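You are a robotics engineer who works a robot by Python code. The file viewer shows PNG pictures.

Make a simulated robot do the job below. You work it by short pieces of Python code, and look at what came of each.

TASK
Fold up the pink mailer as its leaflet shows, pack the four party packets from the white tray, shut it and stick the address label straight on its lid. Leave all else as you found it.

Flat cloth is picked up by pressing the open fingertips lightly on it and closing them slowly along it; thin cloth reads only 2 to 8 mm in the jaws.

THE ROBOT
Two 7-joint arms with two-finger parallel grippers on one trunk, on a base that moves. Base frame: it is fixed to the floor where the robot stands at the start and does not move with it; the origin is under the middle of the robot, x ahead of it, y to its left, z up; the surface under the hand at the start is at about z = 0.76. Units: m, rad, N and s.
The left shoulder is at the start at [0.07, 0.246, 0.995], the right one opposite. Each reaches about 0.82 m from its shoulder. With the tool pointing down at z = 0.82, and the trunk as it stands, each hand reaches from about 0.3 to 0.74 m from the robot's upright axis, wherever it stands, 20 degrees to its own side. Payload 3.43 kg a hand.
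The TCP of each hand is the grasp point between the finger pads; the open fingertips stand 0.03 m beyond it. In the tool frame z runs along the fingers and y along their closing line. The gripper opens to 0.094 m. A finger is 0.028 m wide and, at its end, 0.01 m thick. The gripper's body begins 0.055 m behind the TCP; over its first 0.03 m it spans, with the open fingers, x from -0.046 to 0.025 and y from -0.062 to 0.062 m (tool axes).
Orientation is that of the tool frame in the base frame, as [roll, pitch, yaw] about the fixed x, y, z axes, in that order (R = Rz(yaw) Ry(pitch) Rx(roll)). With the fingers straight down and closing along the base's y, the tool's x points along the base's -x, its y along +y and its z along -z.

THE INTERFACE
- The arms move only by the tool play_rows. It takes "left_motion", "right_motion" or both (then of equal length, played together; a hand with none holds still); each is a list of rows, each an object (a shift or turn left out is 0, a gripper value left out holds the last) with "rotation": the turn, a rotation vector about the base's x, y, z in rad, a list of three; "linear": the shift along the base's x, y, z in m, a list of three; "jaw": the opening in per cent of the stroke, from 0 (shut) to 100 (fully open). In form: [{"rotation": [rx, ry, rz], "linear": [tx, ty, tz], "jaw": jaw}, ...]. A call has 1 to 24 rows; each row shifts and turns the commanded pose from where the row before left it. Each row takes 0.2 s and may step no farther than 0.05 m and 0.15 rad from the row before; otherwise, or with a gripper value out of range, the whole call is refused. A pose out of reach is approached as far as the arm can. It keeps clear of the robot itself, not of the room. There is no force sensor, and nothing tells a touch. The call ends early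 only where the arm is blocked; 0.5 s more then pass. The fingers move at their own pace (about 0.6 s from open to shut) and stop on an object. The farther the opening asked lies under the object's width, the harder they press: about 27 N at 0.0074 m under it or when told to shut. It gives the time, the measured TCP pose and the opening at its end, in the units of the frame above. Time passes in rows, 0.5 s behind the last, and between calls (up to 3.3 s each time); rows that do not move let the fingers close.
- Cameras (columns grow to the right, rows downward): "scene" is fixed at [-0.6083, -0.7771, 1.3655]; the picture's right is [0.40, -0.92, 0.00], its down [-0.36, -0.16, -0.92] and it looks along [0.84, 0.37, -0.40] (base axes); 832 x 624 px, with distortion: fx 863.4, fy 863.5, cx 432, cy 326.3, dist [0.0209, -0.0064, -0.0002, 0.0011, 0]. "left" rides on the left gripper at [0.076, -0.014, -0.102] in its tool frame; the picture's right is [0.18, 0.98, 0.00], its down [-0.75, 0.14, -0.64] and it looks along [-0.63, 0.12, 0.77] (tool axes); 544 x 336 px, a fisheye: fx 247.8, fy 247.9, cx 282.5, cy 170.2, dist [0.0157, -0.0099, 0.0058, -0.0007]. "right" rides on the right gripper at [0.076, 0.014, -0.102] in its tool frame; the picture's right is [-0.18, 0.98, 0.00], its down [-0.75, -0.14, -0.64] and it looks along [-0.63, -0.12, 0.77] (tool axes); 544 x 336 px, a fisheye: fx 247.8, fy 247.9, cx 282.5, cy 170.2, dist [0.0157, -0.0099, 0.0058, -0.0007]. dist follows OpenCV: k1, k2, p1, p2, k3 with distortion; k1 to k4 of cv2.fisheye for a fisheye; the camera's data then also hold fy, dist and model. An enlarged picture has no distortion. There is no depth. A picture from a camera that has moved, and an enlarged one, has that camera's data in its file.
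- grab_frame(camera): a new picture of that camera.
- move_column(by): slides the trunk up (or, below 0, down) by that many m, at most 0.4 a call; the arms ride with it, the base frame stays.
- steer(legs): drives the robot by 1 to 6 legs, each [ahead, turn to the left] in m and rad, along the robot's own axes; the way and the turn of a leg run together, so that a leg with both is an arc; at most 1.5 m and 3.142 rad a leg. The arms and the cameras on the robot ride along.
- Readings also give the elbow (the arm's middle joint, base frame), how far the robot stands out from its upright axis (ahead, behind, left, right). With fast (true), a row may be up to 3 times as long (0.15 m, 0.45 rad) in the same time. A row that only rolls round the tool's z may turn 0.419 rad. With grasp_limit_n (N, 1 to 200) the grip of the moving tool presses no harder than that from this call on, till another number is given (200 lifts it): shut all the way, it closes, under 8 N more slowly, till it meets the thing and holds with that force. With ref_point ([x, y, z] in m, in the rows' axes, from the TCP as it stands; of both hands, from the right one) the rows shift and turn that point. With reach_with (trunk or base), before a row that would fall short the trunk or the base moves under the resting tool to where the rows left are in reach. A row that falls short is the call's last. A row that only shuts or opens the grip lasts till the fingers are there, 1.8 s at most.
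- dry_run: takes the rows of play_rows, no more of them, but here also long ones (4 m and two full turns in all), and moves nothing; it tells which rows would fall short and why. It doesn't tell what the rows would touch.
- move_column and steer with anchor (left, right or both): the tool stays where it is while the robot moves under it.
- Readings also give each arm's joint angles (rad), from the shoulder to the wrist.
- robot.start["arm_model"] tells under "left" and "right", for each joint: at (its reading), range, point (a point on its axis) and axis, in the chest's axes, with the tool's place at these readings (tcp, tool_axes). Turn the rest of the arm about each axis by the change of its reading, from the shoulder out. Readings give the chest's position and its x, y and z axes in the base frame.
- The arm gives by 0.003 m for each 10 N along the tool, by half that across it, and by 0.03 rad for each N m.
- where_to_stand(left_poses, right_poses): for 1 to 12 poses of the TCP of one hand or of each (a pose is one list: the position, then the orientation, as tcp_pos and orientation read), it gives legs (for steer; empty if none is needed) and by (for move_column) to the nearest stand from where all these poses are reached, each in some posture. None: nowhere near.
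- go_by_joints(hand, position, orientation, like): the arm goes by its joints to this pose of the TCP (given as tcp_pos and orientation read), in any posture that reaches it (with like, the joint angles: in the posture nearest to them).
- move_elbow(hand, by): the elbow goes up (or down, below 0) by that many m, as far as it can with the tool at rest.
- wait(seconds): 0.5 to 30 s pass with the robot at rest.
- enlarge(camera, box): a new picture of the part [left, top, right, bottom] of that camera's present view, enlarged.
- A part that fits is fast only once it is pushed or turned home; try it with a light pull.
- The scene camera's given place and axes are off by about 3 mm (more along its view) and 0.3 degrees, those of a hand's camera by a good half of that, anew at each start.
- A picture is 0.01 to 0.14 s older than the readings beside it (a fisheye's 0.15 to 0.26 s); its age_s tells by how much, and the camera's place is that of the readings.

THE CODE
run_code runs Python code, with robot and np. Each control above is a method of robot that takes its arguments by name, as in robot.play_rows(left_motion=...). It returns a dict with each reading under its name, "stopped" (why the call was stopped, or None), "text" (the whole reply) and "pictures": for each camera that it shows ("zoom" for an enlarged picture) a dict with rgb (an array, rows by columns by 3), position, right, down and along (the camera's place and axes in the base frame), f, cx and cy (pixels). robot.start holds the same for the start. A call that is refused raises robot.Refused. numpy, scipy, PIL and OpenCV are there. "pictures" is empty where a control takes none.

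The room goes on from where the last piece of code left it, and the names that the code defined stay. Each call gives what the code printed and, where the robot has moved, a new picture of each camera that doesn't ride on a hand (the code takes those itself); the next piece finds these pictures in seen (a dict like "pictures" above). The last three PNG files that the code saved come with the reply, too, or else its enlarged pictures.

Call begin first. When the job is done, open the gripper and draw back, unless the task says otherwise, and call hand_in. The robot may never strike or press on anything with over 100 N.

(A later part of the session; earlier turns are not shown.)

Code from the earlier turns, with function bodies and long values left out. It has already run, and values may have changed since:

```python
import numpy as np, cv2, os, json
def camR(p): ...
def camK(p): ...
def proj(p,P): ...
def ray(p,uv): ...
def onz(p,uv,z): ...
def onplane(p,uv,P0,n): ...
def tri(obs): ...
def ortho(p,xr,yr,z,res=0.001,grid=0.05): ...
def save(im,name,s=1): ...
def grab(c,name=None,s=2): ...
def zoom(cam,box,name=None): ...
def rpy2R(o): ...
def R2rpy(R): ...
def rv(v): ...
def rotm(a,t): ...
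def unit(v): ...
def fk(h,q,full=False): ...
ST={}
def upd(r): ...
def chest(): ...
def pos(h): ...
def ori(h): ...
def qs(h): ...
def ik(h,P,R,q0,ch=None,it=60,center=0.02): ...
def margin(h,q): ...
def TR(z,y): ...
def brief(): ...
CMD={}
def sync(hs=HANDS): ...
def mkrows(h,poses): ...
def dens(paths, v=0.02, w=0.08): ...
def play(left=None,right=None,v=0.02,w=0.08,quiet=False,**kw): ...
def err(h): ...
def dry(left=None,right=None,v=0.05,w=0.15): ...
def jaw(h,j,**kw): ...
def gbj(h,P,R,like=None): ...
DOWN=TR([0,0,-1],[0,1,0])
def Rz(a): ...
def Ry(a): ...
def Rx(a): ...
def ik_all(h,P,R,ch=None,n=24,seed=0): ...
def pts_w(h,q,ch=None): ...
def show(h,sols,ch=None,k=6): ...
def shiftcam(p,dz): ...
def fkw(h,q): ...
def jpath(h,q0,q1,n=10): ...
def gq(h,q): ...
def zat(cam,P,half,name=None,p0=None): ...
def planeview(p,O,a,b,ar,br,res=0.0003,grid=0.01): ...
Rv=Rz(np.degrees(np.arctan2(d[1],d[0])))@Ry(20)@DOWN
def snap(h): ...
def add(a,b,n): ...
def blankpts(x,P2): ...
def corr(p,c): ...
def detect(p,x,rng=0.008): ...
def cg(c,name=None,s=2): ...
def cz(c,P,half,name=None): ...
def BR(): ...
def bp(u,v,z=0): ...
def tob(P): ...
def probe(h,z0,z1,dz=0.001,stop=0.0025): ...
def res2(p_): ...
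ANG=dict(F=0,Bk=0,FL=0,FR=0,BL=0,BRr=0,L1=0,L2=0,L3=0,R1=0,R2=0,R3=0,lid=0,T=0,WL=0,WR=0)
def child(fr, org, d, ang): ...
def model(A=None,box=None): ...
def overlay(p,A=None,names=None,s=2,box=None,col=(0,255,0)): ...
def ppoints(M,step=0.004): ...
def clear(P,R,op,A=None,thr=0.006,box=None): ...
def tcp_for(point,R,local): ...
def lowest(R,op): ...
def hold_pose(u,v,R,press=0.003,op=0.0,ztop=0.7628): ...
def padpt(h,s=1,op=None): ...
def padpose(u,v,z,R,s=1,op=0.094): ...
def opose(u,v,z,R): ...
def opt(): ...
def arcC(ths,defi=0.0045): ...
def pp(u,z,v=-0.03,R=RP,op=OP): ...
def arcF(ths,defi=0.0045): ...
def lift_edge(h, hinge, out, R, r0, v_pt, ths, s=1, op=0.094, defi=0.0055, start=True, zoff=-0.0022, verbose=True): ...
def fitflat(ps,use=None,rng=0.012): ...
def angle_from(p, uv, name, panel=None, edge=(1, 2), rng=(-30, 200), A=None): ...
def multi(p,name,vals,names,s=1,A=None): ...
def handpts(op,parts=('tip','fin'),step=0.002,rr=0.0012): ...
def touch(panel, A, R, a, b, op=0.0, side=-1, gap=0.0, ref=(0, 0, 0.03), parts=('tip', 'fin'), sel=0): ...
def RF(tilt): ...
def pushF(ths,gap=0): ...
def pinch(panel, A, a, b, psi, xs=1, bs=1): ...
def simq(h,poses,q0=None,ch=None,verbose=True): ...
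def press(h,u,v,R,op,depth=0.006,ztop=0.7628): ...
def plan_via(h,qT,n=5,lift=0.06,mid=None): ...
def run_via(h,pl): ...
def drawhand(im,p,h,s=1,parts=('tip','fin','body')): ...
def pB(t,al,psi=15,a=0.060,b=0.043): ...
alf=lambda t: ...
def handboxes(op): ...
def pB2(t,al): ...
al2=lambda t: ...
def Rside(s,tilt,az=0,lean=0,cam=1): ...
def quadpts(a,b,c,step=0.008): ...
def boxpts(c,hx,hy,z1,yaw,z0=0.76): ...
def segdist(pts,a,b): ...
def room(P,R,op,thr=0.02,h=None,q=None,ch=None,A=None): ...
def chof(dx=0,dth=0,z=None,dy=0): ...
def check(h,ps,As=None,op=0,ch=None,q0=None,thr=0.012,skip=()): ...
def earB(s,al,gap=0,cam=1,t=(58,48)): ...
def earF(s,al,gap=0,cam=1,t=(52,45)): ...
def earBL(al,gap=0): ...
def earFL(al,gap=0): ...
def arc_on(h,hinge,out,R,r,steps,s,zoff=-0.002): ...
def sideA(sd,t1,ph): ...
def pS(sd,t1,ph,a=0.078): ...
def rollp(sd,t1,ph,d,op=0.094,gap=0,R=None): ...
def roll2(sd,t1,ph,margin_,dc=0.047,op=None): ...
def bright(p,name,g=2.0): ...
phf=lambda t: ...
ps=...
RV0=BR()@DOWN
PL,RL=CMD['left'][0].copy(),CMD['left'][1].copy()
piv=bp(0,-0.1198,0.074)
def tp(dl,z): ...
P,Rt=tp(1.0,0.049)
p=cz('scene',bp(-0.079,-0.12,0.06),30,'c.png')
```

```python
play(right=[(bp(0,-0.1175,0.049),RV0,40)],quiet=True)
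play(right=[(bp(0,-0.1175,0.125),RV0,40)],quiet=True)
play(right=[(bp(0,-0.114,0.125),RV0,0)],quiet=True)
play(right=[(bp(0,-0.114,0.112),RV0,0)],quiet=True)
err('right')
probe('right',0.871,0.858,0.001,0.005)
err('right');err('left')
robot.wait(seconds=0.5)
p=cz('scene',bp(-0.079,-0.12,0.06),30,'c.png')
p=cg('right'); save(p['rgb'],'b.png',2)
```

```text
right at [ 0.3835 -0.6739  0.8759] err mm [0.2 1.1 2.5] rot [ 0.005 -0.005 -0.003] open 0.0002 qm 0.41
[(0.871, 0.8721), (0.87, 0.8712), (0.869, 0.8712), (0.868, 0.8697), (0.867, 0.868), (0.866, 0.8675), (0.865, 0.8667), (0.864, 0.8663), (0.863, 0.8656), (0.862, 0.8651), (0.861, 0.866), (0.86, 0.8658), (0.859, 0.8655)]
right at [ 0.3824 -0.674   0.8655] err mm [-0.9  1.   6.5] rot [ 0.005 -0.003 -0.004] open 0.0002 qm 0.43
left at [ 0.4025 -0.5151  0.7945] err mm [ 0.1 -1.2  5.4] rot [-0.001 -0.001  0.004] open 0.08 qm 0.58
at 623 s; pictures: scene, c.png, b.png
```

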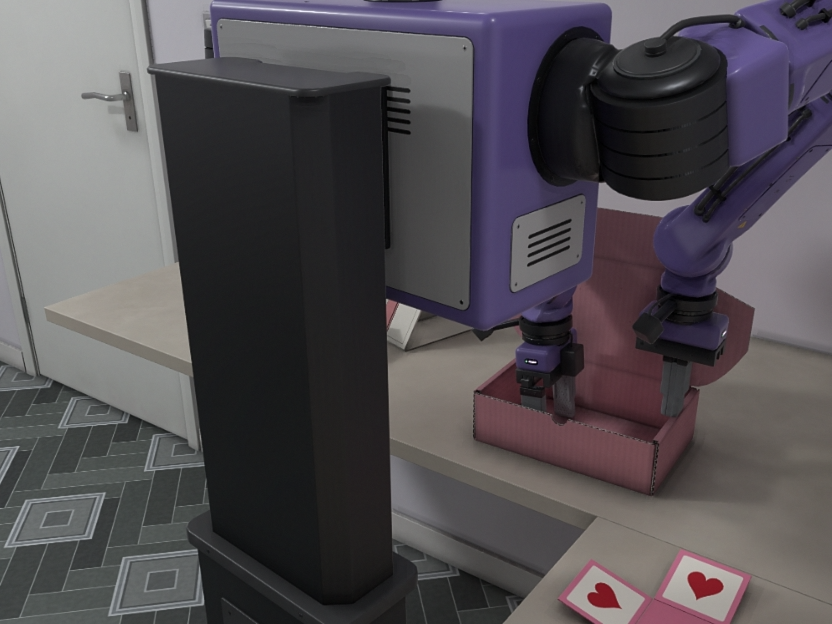

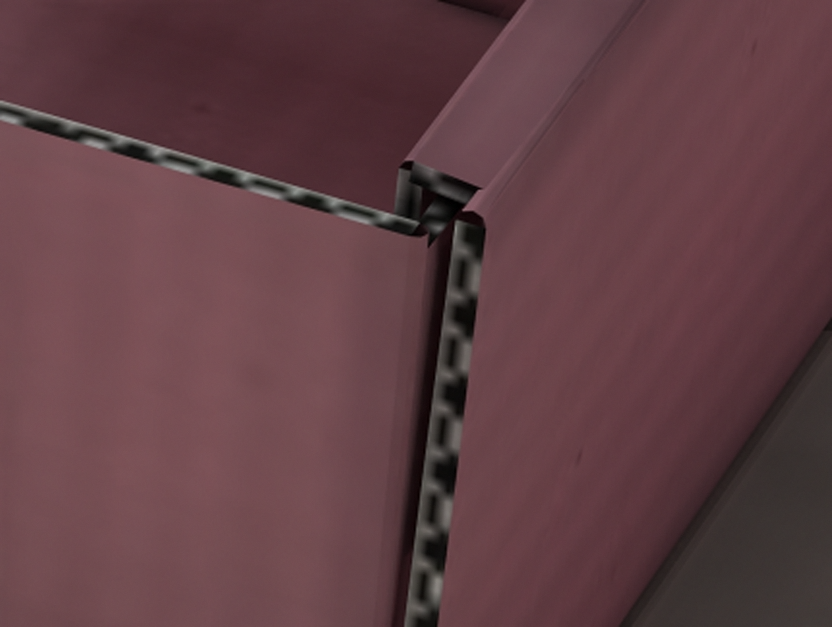

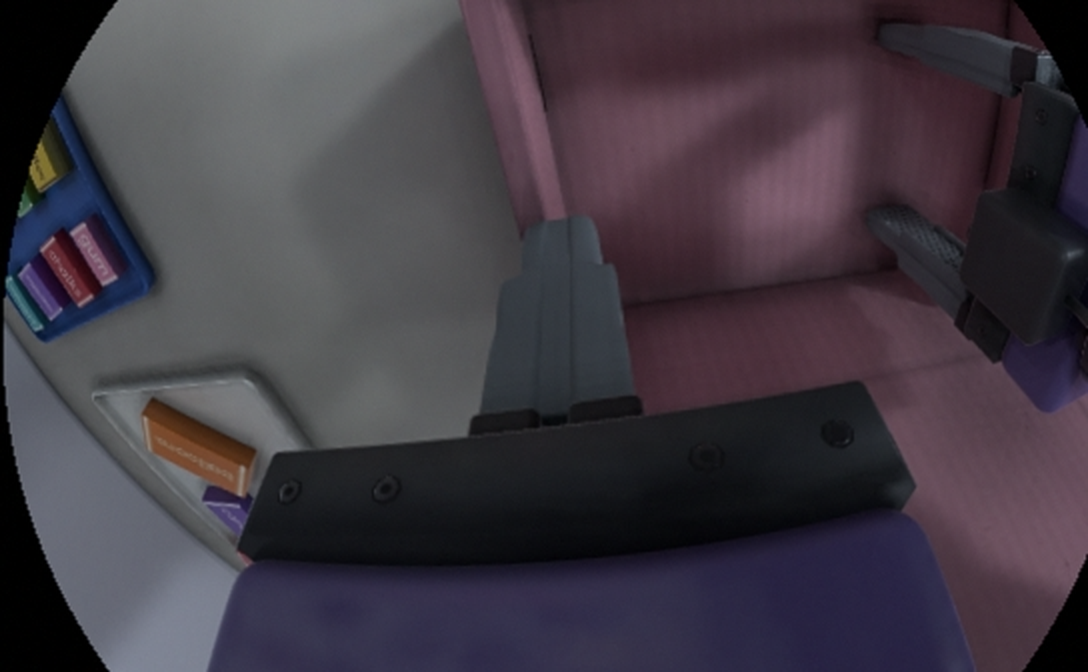

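```python
play(right=[(bp(0,-0.114,0.14),RV0,0)],quiet=True)
ANG.update(R1=89,R2=80,R3=101)
PL,RL=CMD['left'][0].copy(),CMD['left'][1].copy()
play(left=[(PL+[0,0,0.012],RL)],quiet=True)
play(left=[(PL+[0,0,0.12],RL)],quiet=True)
play(left=[(bp(-0.04,0.17,0.17),RL)],quiet=True,v=0.035)
play(right=[(bp(-0.005,-0.04,0.13),RV0,60)],quiet=True)
robot.wait(seconds=0.5)
brief()
p=cg('right'); save(p['rgb'],'a.png',2)
z1=cz('right',bp(-0.04,-0.114,0.003),45,'b.png')
z2=cz('right',bp(0.04,-0.114,0.003),45,'c.png')
```

```text
left [ 0.3848 -0.3875  0.9305] z [-0.01 -0.1  -0.99] y [ 0.99 -0.14  0.01] open 0.0802 q [ 1.94  0.69  0.73  2.46 -1.65 -1.03  0.64] elb [ 0.49 -0.11  1.31]
right [ 0.3903 -0.6001  0.8938] z [ 0.    0.01 -1.  ] y [0.15 0.99 0.01] open 0.0566 q [ 1.99  0.22  0.65  2.09 -1.36 -0.78  1.72] elb [ 0.31 -0.8   1.34]
t 630.4 base [0.0784, -0.4197, -0.307] chest [0.0789, -0.4186, 1.2492] stopped None
at 631 s; pictures: scene, a.png, b.png, c.png
```

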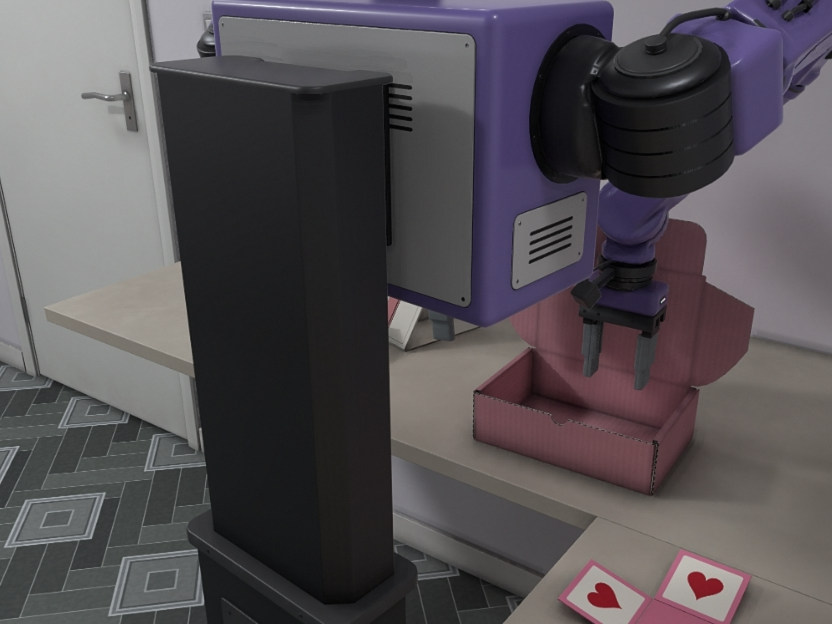

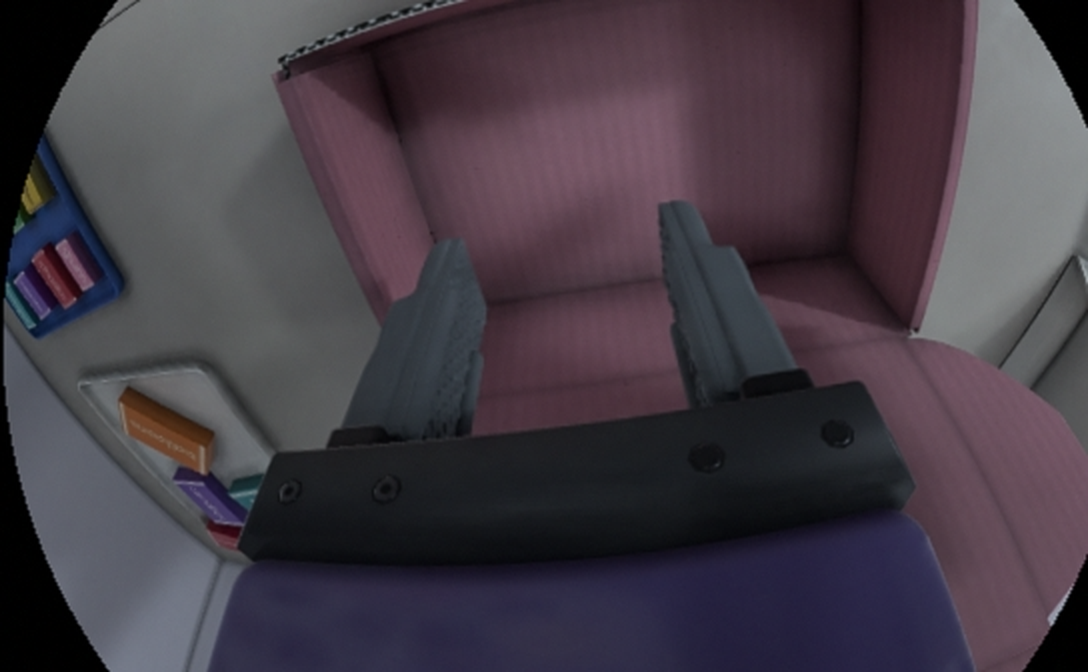

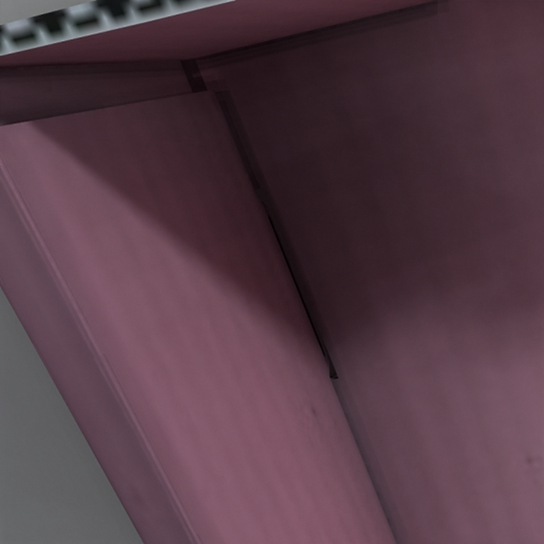

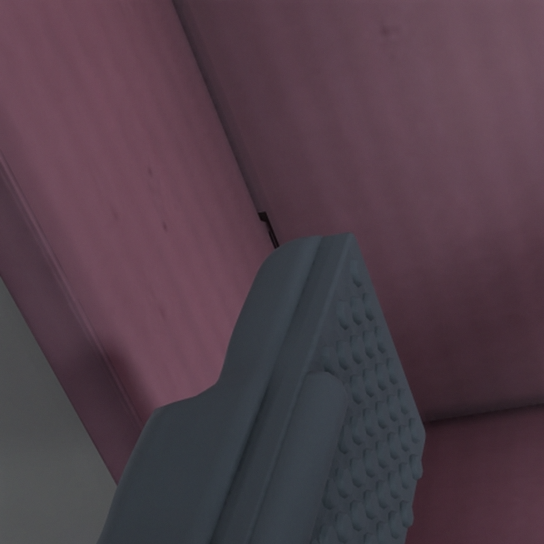

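```python
p=cg('scene')
z=cz('scene',bp(0.03,0,0.13),170)
im=overlay(z,ANG,None,1)
save(im,'a.png',1) if im is not None else None
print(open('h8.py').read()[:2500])
import os; print(os.listdir('.'))
```

```text
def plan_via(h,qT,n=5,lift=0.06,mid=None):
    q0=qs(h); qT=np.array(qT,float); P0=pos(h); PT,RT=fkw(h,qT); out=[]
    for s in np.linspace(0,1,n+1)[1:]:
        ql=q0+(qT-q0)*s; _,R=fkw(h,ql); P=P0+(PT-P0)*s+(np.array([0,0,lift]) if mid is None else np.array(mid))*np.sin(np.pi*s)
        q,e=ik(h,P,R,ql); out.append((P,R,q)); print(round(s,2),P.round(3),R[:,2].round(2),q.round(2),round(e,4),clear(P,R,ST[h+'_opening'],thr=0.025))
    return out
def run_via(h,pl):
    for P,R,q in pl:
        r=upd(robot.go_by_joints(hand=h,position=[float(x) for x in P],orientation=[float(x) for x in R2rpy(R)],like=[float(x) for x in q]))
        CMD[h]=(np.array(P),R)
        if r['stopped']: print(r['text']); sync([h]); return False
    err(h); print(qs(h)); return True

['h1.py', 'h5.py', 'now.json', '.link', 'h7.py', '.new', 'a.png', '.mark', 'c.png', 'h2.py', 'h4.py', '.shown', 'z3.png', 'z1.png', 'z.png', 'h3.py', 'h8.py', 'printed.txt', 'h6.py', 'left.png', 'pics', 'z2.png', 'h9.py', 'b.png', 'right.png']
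at 631 s; pictures: a.png
```

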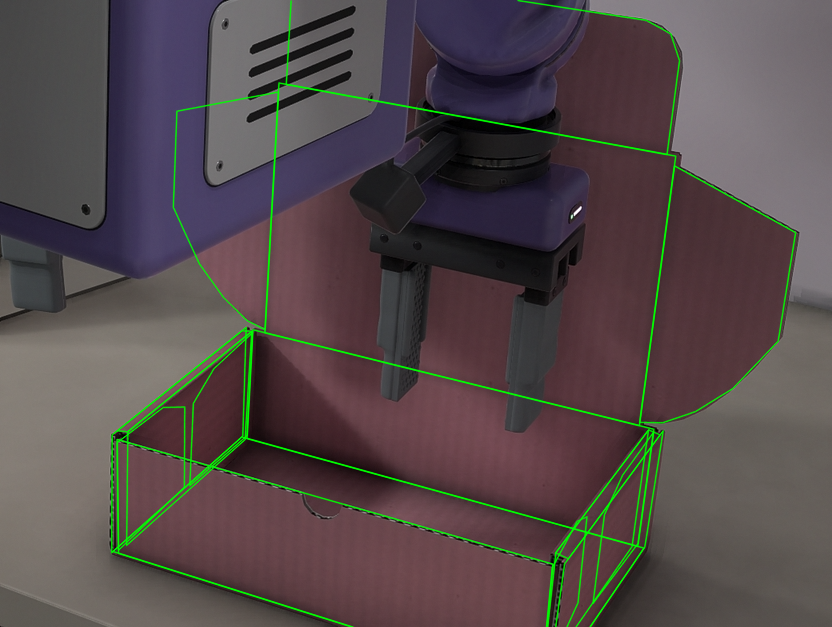

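```python
print(ST['text'])
Rv=Rz(-30)@DOWN
ps=[(bp(-0.02,-0.06,0.2),RV0),(bp(-0.02,-0.22,0.22),RV0),(np.array([0.46,-0.97,1.0]),Rv)]
check('right',ps,op=0.09)
```

```text
Traceback (most recent call last):
  File "code98", line 1, in <module>
    print(ST['text'])
          ~~^^^^^^^^
KeyError: 'text'
at 631 s; pictures: none, as the robot has not moved
```

```python
print({k:v for k,v in ST.items() if k!='pictures'})
Rv=Rz(-30)@DOWN
ps=[(bp(-0.02,-0.06,0.2),RV0),(bp(-0.02,-0.22,0.22),RV0),(np.array([0.46,-0.97,1.0]),Rv)]
check('right',ps,op=0.09)
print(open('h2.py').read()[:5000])
```

```text
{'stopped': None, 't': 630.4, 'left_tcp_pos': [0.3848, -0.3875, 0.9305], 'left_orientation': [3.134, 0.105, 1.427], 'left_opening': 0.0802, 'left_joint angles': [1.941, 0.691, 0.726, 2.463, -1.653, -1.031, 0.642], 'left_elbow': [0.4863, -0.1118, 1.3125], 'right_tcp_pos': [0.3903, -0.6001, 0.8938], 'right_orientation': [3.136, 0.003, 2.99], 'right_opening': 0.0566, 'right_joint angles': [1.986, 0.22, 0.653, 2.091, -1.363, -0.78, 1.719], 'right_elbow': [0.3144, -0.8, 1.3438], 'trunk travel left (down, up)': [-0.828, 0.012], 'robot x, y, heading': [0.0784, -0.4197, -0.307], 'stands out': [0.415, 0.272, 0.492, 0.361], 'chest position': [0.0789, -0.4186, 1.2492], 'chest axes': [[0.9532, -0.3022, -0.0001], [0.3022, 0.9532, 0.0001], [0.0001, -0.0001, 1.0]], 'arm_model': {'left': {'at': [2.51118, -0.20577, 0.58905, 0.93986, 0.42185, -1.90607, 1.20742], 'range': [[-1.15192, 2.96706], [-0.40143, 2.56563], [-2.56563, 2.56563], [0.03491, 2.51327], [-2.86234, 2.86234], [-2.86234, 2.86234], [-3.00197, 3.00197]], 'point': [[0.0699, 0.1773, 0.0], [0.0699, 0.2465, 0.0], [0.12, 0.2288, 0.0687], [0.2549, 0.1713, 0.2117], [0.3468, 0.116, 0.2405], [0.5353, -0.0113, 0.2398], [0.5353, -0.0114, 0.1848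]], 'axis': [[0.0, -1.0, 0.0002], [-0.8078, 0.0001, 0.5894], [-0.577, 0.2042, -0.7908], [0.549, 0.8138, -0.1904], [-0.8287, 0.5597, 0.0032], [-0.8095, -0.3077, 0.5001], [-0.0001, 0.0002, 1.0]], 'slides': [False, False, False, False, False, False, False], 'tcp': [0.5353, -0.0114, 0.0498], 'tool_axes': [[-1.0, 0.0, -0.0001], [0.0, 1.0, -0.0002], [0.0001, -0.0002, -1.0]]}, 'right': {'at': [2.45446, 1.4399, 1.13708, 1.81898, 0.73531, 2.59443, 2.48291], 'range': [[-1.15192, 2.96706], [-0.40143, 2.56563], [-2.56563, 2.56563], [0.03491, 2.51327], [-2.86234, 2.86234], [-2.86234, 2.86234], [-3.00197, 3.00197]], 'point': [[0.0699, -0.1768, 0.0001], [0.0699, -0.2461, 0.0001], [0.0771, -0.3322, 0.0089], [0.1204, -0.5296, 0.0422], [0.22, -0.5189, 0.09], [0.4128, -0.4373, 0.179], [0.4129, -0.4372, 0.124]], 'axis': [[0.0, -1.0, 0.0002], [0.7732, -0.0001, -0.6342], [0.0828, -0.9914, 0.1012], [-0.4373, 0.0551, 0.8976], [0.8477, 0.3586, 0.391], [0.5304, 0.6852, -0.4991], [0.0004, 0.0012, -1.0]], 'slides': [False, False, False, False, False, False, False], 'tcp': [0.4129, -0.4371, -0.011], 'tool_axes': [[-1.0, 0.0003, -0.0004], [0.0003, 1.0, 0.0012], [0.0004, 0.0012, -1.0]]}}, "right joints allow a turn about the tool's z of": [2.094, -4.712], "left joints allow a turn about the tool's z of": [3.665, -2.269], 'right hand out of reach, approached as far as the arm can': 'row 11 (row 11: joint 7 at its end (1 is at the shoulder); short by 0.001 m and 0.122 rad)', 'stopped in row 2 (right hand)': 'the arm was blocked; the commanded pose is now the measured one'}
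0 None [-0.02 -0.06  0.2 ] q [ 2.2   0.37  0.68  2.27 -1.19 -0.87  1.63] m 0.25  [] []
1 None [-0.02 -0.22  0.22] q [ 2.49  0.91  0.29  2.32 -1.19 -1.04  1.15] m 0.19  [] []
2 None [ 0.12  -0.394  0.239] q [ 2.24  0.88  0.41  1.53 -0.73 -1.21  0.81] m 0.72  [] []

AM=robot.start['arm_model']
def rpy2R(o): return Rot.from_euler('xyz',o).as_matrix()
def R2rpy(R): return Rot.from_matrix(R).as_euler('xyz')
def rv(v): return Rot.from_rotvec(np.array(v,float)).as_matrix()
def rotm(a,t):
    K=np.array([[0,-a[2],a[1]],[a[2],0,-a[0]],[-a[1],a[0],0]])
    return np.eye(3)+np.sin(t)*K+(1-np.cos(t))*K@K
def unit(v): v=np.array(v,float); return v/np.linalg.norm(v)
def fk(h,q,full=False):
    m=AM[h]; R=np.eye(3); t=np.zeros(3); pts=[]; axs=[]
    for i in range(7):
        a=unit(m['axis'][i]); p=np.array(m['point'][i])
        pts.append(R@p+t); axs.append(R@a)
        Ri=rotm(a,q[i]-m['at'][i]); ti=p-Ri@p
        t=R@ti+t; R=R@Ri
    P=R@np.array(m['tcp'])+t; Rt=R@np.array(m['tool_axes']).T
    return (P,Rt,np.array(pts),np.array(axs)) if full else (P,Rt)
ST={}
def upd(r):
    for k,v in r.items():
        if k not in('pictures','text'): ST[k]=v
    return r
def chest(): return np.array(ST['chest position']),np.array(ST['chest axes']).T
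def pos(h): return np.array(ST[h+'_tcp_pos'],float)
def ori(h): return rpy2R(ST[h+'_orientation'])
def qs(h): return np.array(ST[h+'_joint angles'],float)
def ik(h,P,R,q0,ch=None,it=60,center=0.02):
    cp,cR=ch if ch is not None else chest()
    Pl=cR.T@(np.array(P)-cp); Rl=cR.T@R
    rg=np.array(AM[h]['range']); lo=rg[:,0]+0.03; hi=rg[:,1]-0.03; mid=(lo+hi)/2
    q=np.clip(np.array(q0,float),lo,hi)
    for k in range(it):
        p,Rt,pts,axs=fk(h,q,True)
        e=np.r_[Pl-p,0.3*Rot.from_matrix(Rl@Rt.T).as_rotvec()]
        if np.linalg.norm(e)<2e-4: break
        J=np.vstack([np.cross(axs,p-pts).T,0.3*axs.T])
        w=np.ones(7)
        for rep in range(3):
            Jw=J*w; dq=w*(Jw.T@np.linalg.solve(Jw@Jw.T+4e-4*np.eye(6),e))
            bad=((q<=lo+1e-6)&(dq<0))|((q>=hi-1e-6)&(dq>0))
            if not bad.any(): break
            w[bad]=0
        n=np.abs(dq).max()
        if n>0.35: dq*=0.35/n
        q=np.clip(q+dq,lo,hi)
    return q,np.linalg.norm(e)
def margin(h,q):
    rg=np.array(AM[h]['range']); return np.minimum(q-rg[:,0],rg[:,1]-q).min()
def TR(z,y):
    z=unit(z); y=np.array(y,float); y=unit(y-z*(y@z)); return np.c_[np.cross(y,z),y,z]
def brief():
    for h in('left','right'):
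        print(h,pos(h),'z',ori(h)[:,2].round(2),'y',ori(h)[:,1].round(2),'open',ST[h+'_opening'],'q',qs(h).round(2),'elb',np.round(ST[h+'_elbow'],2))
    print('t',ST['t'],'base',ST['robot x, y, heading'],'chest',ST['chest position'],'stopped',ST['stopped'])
at 631 s; pictures: none, as the robot has not moved
```

```python
play(right=[(bp(-0.01,-0.06,0.16),RV0,100),(bp(-0.02,-0.22,0.17),RV0),(np.array([0.47,-0.97,0.96]),Rv)],v=0.04,w=0.12)
robot.wait(seconds=0.6)
T1=cg('right'); save(T1['rgb'],'a.png',2)
save(ortho(T1,(0.35,0.8),(-1.25,-0.85),0.79,0.0006),'b.png',1)
brief()
```

```text
right at [ 0.4693 -0.9698  0.9615] err mm [-0.7  0.2  1.5] rot [ 0.004 -0.01  -0.004] open 0.0935 qm 0.85
left [ 0.3849 -0.3875  0.9305] z [-0.01 -0.1  -0.99] y [ 0.99 -0.14  0.01] open 0.0802 q [ 1.95  0.69  0.73  2.47 -1.65 -1.03  0.64] elb [ 0.49 -0.11  1.31]
right [ 0.4693 -0.9698  0.9615] z [ 0.01  0.   -1.  ] y [0.5  0.86 0.01] open 0.0935 q [ 2.12  0.83  0.44  1.46 -0.73 -1.12  0.76] elb [ 0.18 -0.93  1.33]
t 633.8 base [0.0784, -0.4197, -0.307] chest [0.0775, -0.4189, 1.2482] stopped None
at 634 s; pictures: scene, a.png, b.png
```

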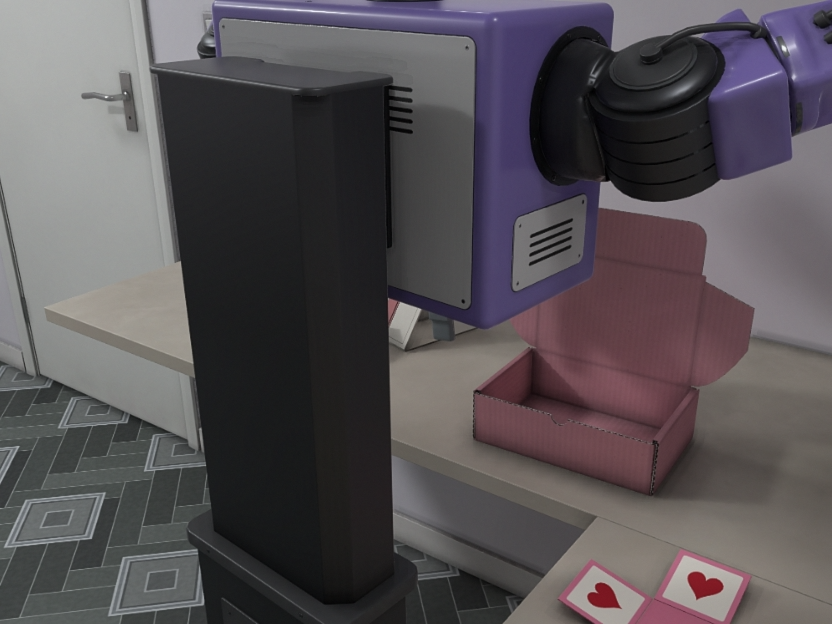

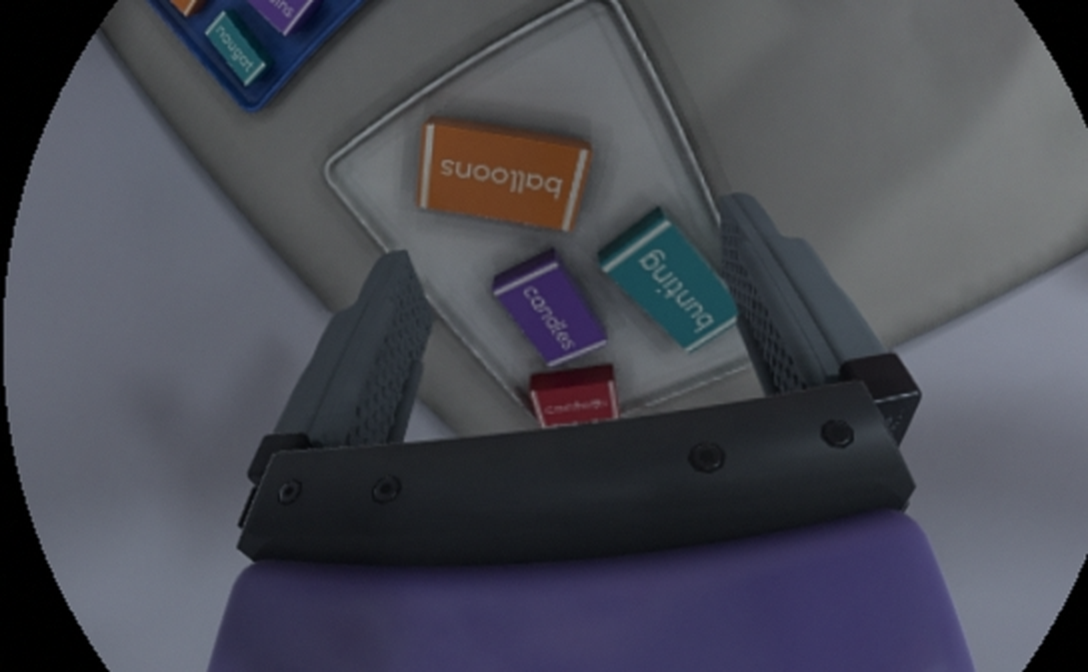

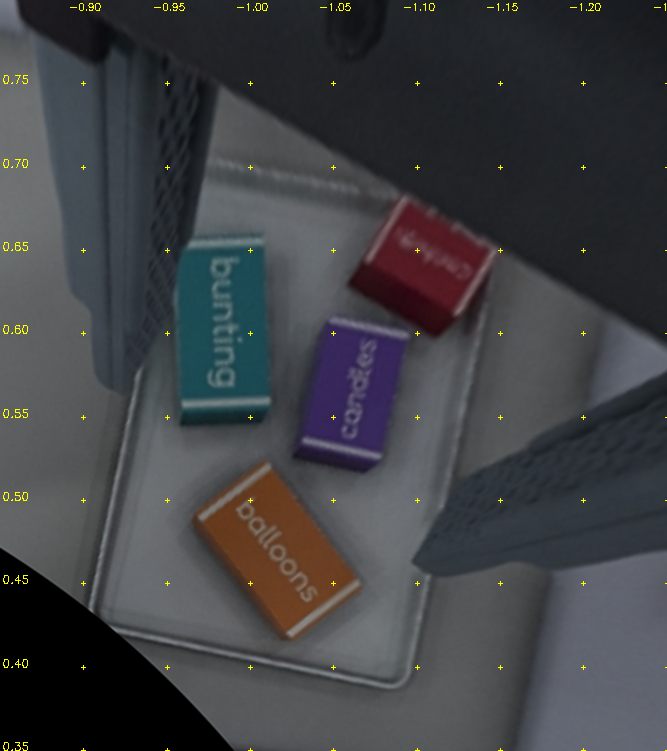

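```python
zs=cz('right',[0.56,-1.04,0.785],120); T1z=zs
ps=[(np.array([0.56,-1.03,0.93]),Rz(-30)@Ry(-10)@DOWN)]
check('right',ps,op=0.09)
play(right=ps,v=0.04,w=0.12)
robot.wait(seconds=0.6)
T2=cg('right'); save(T2['rgb'],'a.png',2)
save(ortho(T2,(0.38,0.75),(-1.2,-0.88),0.79,0.0005),'b.png',1)
save(ortho(T1,(0.38,0.75),(-1.2,-0.88),0.79,0.0005),'c.png',1)
```

```text
0 None [ 0.227 -0.439  0.169] q [ 1.74  0.65  0.64  0.9  -0.65 -1.04  0.52] m 0.87  [] []
right at [ 0.5599 -1.0301  0.9315] err mm [-0.1 -0.1  1.5] rot [ 0.001  0.002 -0.005] open 0.0935 qm 0.87
at 636 s; pictures: scene, a.png, b.png, c.png
```

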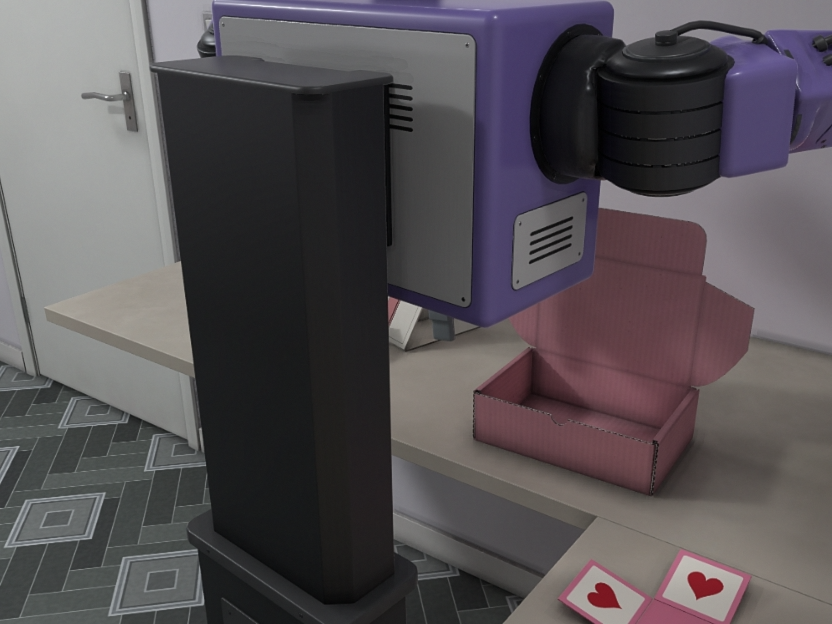

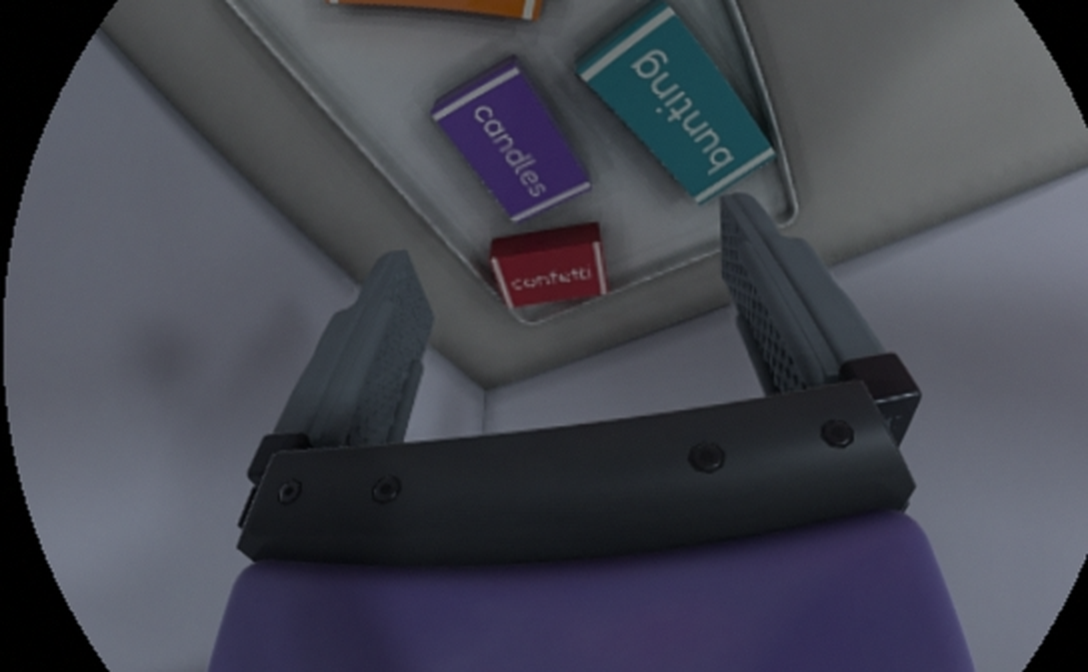

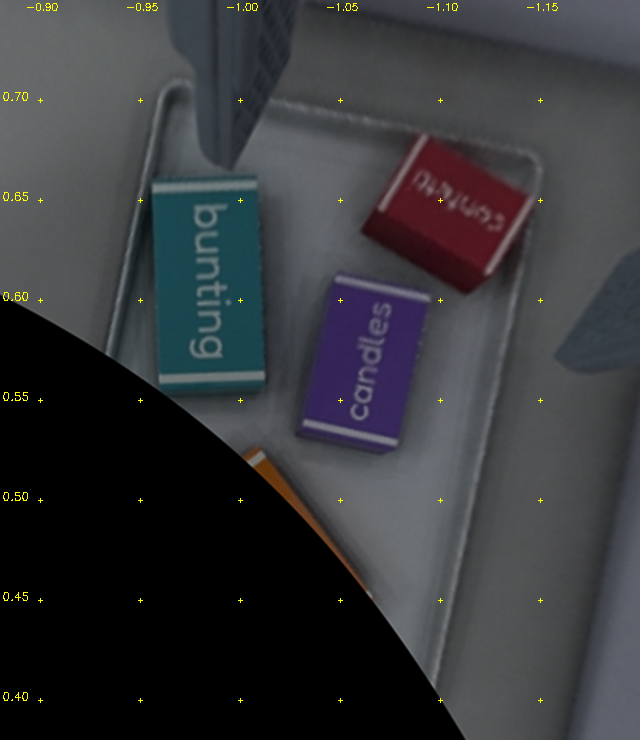

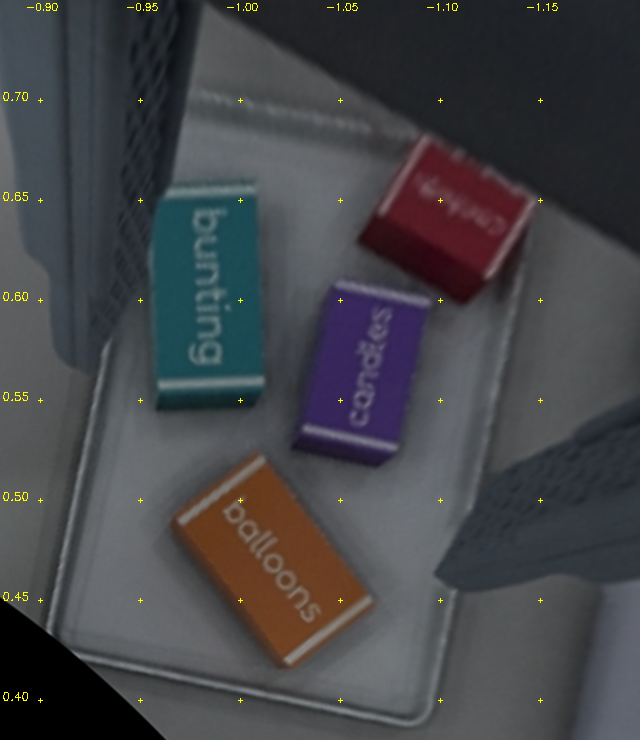

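```python
ps=[(np.array([0.54,-1.0,0.93]),Rz(-85)@DOWN)]
check('right',ps,op=0.09)
play(right=ps,v=0.04,w=0.14)
robot.wait(seconds=0.6)
T3=cg('right'); save(T3['rgb'],'a.png',2)
import cv2
def samp(p,P):
    uv=np.array(proj(p,P)).reshape(-1,2).astype(np.float32)
    g=p['rgb'].astype(np.float32)
    return cv2.remap(g,uv[:,0].reshape(1,-1),uv[:,1].reshape(1,-1),cv2.INTER_LINEAR)[0]
def sweep(pa,pb,c,yaw,hl,hw,zs=np.arange(0.77,0.815,0.001)):
    a,b=np.meshgrid(np.linspace(-hl,hl,70),np.linspace(-hw,hw,40)); P0=np.c_[a.ravel(),b.ravel(),0*a.ravel()]@Rz(yaw).T+[c[0],c[1],0.79]
    C=np.array(pa['position']); A=samp(pa,P0).mean(1); out=[]
    for z in zs:
        P=C+(P0-C)*((z-C[2])/(0.79-C[2])); B=samp(pb,P).mean(1); out.append(np.corrcoef(A,B)[0,1])
    i=np.argmax(out); return round(zs[i],4),round(out[i],2)
G={'balloons':((0.469,-1.016),50,0.045,0.018),'bunting':((0.609,-0.984),0,0.045,0.018),'candles':((0.569,-1.063),-12,0.036,0.015),'confetti':((0.649,-1.107),60,0.028,0.014)}
for n,g in G.items(): print(n,sweep(T1,T3,*g),sweep(T2,T3,*g),sweep(T1,T2,*g))
save(ortho(T3,(0.38,0.75),(-1.2,-0.88),0.79,0.0005),'b.png',1)
```

```text
0 None [ 0.203 -0.412  0.169] q [ 1.8   0.56  0.47  0.92 -0.38 -1.18  1.48] m 0.89  [] []
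right at [ 0.5396 -1.0004  0.9311] err mm [-0.4 -0.4  1.1] rot [-0.008 -0.003 -0.003] open 0.0935 qm 0.9
numpy/lib/_function_base_impl.py:3065: RuntimeWarning: invalid value encountered in divide
  c /= stddev[:, None]
numpy/lib/_function_base_impl.py:3066: RuntimeWarning: invalid value encountered in divide
  c /= stddev[None, :]
balloons (np.float64(0.786), np.float64(0.77)) (np.float64(0.77), np.float64(nan)) (np.float64(0.79), np.float64(nan))
bunting (np.float64(0.781), np.float64(0.81)) (np.float64(0.787), np.float64(0.69)) (np.float64(0.779), np.float64(0.75))
candles (np.float64(0.781), np.float64(0.79)) (np.float64(0.786), np.float64(0.71)) (np.float64(0.78), np.float64(0.84))
confetti (np.float64(0.787), np.float64(0.21)) (np.float64(0.79), np.float64(0.13)) (np.float64(0.783), np.float64(0.77))
at 639 s; pictures: scene, a.png, b.png
```

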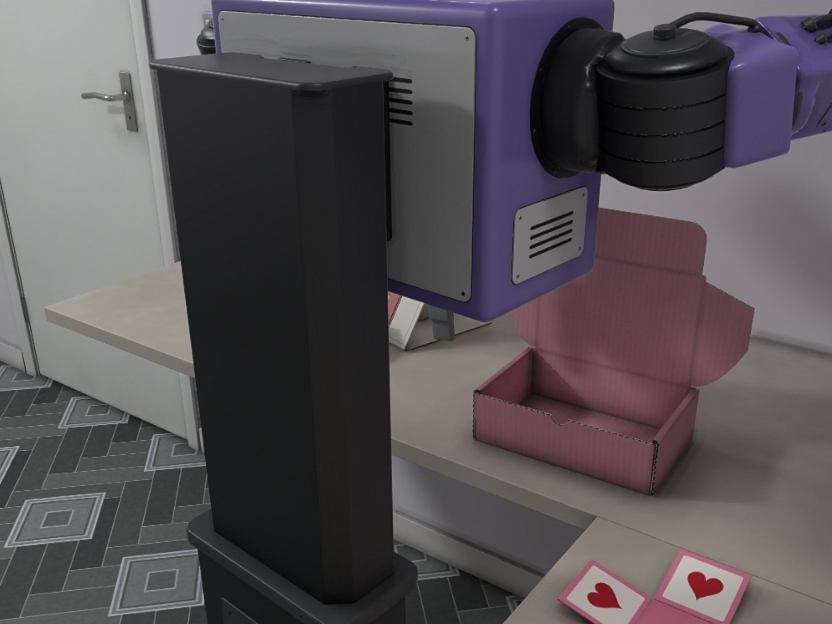

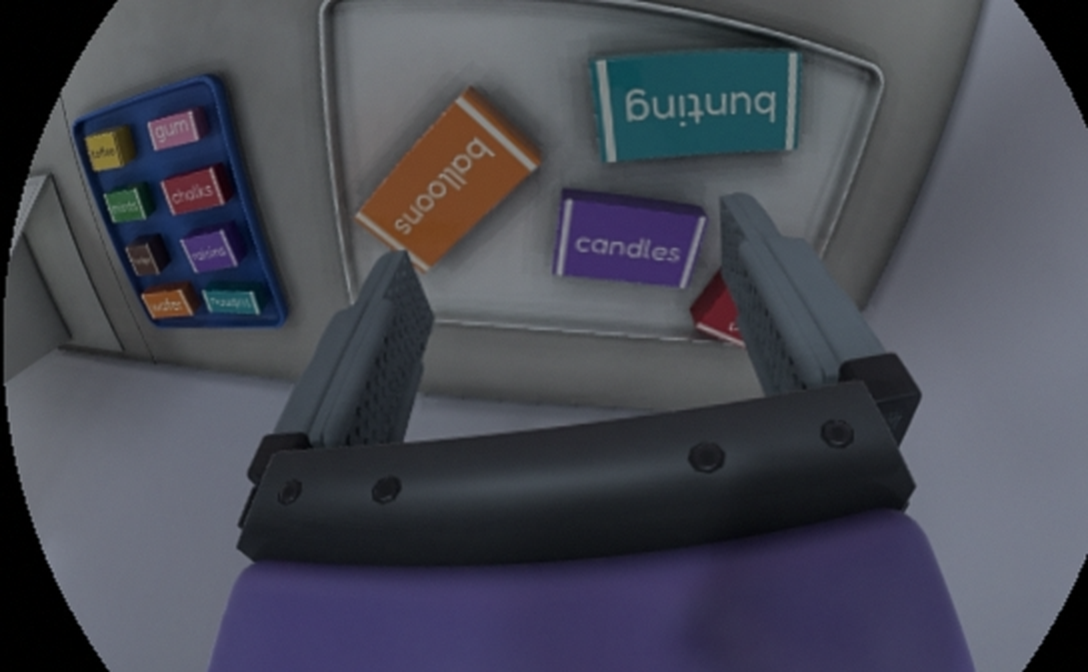

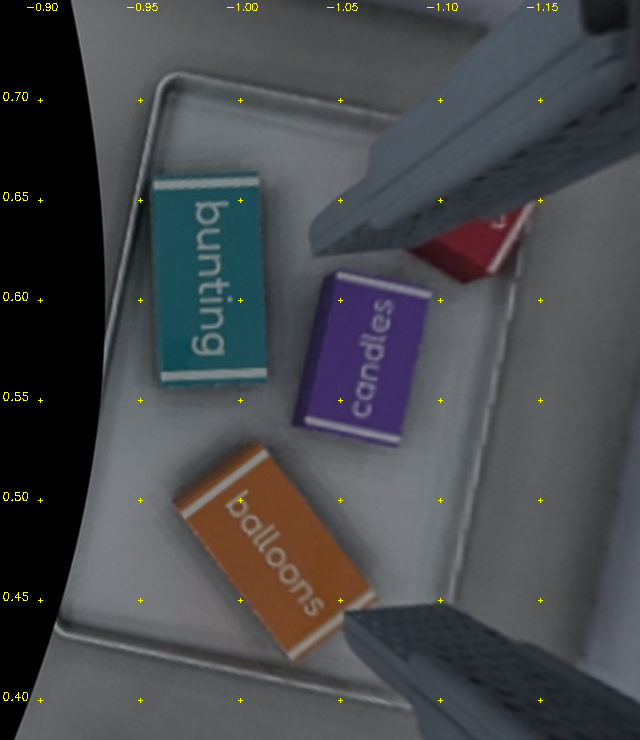

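```python
print(handboxes(0.05))
PK={'balloons':dict(c=[0.470,-1.018],yaw=40,l=0.094,w=0.058),'bunting':dict(c=[0.612,-0.985],yaw=1,l=0.107,w=0.054),
    'candles':dict(c=[0.572,-1.065],yaw=-12,l=0.08,w=0.05),'confetti':dict(c=[0.651,-1.110],yaw=-30,l=0.05,w=0.063)}
for dx,dth,z in [(0.08,0,1.17),(0.10,0,1.15),(0.10,8,1.17),(0.12,5,1.2)]:
    ch=chof(dx,dth,z); print('---',dx,dth,z)
    for n,k in PK.items():
        R=Rz(k['yaw'])@Ry(-12)@DOWN
        q,e=ik('right',np.r_[k['c'],0.795],R,qs('right'),ch); print(n,q.round(2),round(margin('right',q),2),round(e,4))
    for u,v in [(0.025,0),(-0.035,0),(0.015,0.068),(0.015,-0.068)]:
        for zz in (0.033,0.13):
            q,e=ik('right',bp(u,v,zz),BR()@Ry(-12)@DOWN,[1.99,0.22,0.65,2.09,-1.36,-0.78,1.72],ch); print((u,v,zz),q.round(2),round(margin('right',q),2),round(e,4))
```

```text
[('tip', [-0.014, 0.014], [0.025, 0.0362], [0, 0.03]), ('fin', [-0.0145, 0.0145], [0.025, 0.0405], [-0.055, 0]), ('tip', [-0.014, 0.014], [-0.0362, -0.025], [0, 0.03]), ('fin', [-0.0145, 0.0145], [-0.0405, -0.025], [-0.055, 0]), ('body', [-0.025, 0.025], [-0.049, 0.049], [-0.108, -0.055]), ('side', [-0.046, -0.025], [-0.03, 0.03], [-0.1, -0.06]), ('flange', [-0.036, 0.036], [-0.036, 0.036], [-0.15, -0.108]), ('cam', [0.066, 0.1], [-0.034, 0.034], [-0.136, -0.102]), ('wrist', [-0.05, 0.05], [-0.05, 0.05], [-0.24, -0.15])]
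--- 0.08 0 1.17
balloons [ 1.84  1.25  0.67  1.54 -0.99 -0.93 -0.68] 0.97 0.0
bunting [ 1.71  0.76  0.7   1.22 -0.9  -0.81  0.13] 1.16 0.0002
candles [ 1.7   0.87  0.67  1.13 -0.84 -0.82  0.15] 1.09 0.0
confetti [ 1.28  0.41  0.84  0.1  -0.38 -1.19  0.17] 0.07 0.0125
(0.025, 0, 0.033) [ 1.96 -0.07  0.68  2.21 -1.86 -0.85  2.5 ] 0.3 0.0
(0.025, 0, 0.13) [ 2.27  0.06  0.83  2.37 -1.5  -0.83  2.26] 0.14 0.0
(-0.035, 0, 0.033) [ 1.91 -0.11  0.71  2.34 -1.95 -1.01  2.76] 0.17 0.0
(-0.035, 0, 0.13) [ 2.28 -0.02  0.91  2.48 -1.55 -0.88  2.5 ] 0.03 0.0089
(0.015, 0.068, 0.033) [ 1.94 -0.27  0.79  2.08 -1.68 -0.88  2.51] 0.14 0.0001
(0.015, 0.068, 0.13) [ 2.23 -0.13  0.98  2.23 -1.35 -0.9   2.32] 0.27 0.0
(0.015, -0.068, 0.033) [ 1.97  0.16  0.55  2.35 -2.07 -0.87  2.49] 0.17 0.0
(0.015, -0.068, 0.13) [ 2.32  0.24  0.66  2.48 -1.64 -0.78  2.17] 0.03 0.0105
--- 0.1 0 1.15
balloons [ 2.    1.35  0.58  1.66 -1.06 -1.   -0.61] 0.86 0.0001
bunting [ 1.83  0.83  0.63  1.37 -0.96 -0.8   0.2 ] 1.14 0.0001
candles [ 1.84  0.95  0.59  1.29 -0.92 -0.82  0.22] 1.13 0.0001
confetti [ 1.5   0.6   0.76  0.56 -0.55 -1.05  0.3 ] 0.52 0.0001
(0.025, 0, 0.033) [ 2.02 -0.07  0.73  2.29 -1.83 -0.88  2.55] 0.22 0.0001
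(0.025, 0, 0.13) [ 2.34  0.07  0.9   2.44 -1.43 -0.85  2.28] 0.08 0.0
(-0.035, 0, 0.033) [ 1.96 -0.13  0.76  2.41 -1.9  -1.04  2.82] 0.1 0.0
(-0.035, 0, 0.13) [ 2.35 -0.06  1.    2.48 -1.39 -0.88  2.47] 0.03 0.023
(0.015, 0.068, 0.033) [ 2.   -0.27  0.85  2.15 -1.64 -0.91  2.56] 0.13 0.0002
(0.015, 0.068, 0.13) [ 2.29 -0.12  1.05  2.28 -1.29 -0.92  2.34] 0.23 0.0
(0.015, -0.068, 0.033) [ 2.02  0.15  0.58  2.44 -2.04 -0.91  2.55] 0.08 0.0
(0.015, -0.068, 0.13) [ 2.38  0.19  0.72  2.48 -1.46 -0.77  2.1 ] 0.03 0.0293
--- 0.1 8 1.17
balloons [ 2.29  1.75  0.41  1.71 -1.26 -1.18 -0.55] 0.68 0.0002
bunting [ 1.91  1.04  0.49  1.47 -1.07 -0.72  0.23] 1.04 0.0001
candles [ 1.95  1.17  0.45  1.38 -1.02 -0.75  0.23] 1.02 0.0002
confetti [ 1.58  0.86  0.67  0.8  -0.64 -0.9   0.32] 0.77 0.0002
(0.025, 0, 0.033) [ 1.94  0.    0.64  2.34 -1.96 -0.95  2.75] 0.18 0.0
(0.025, 0, 0.13) [ 2.3   0.08  0.8   2.48 -1.56 -0.85  2.48] 0.03 0.0081
(-0.035, 0, 0.033) [ 1.81 -0.02  0.69  2.44 -1.98 -1.19  2.97] 0.03 0.0002
(-0.035, 0, 0.13) [ 2.25 -0.09  0.92  2.48 -1.49 -0.93  2.68] 0.03 0.0373
(0.015, 0.068, 0.033) [ 1.94 -0.22  0.76  2.19 -1.76 -0.94  2.75] 0.18 0.0
(0.015, 0.068, 0.13) [ 2.28 -0.1   0.96  2.36 -1.41 -0.89  2.54] 0.16 0.0001
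(0.015, -0.068, 0.033) [ 1.93  0.25  0.48  2.48 -2.18 -1.01  2.74] 0.04 0.0
(0.015, -0.068, 0.13) [ 2.3   0.2   0.62  2.48 -1.6  -0.79  2.29] 0.03 0.0501
--- 0.12 5 1.2
balloons [ 2.05  1.52  0.43  1.69 -1.19 -0.89 -0.65] 0.83 0.0002
bunting [ 1.81  0.95  0.52  1.45 -1.1  -0.64  0.22] 1.06 0.0001
candles [ 1.82  1.08  0.5   1.36 -1.02 -0.66  0.22] 1.15 0.0
confetti [ 1.51  0.79  0.7   0.78 -0.65 -0.85  0.31] 0.75 0.0
(0.025, 0, 0.033) [ 1.81 -0.07  0.63  2.26 -2.02 -1.01  2.8 ] 0.21 0.0
(0.025, 0, 0.13) [ 2.19 -0.01  0.8   2.47 -1.73 -0.9   2.65] 0.04 0.0002
(-0.035, 0, 0.033) [ 1.65 -0.06  0.67  2.35 -2.03 -1.28  2.97] 0.03 0.0
(-0.035, 0, 0.13) [ 2.1  -0.15  0.9   2.48 -1.67 -1.04  2.86] 0.03 0.0236
(0.015, 0.068, 0.033) [ 1.82 -0.3   0.74  2.12 -1.82 -0.99  2.79] 0.1 0.0
(0.015, 0.068, 0.13) [ 2.17 -0.2   0.95  2.31 -1.52 -0.93  2.65] 0.2 0.0
(0.015, -0.068, 0.033) [ 1.79  0.18  0.49  2.4  -2.23 -1.07  2.78] 0.11 0.0
(0.015, -0.068, 0.13) [ 2.12  0.17  0.64  2.48 -1.81 -0.92  2.5 ] 0.03 0.0387
at 639 s; pictures: none, as the robot has not moved
```

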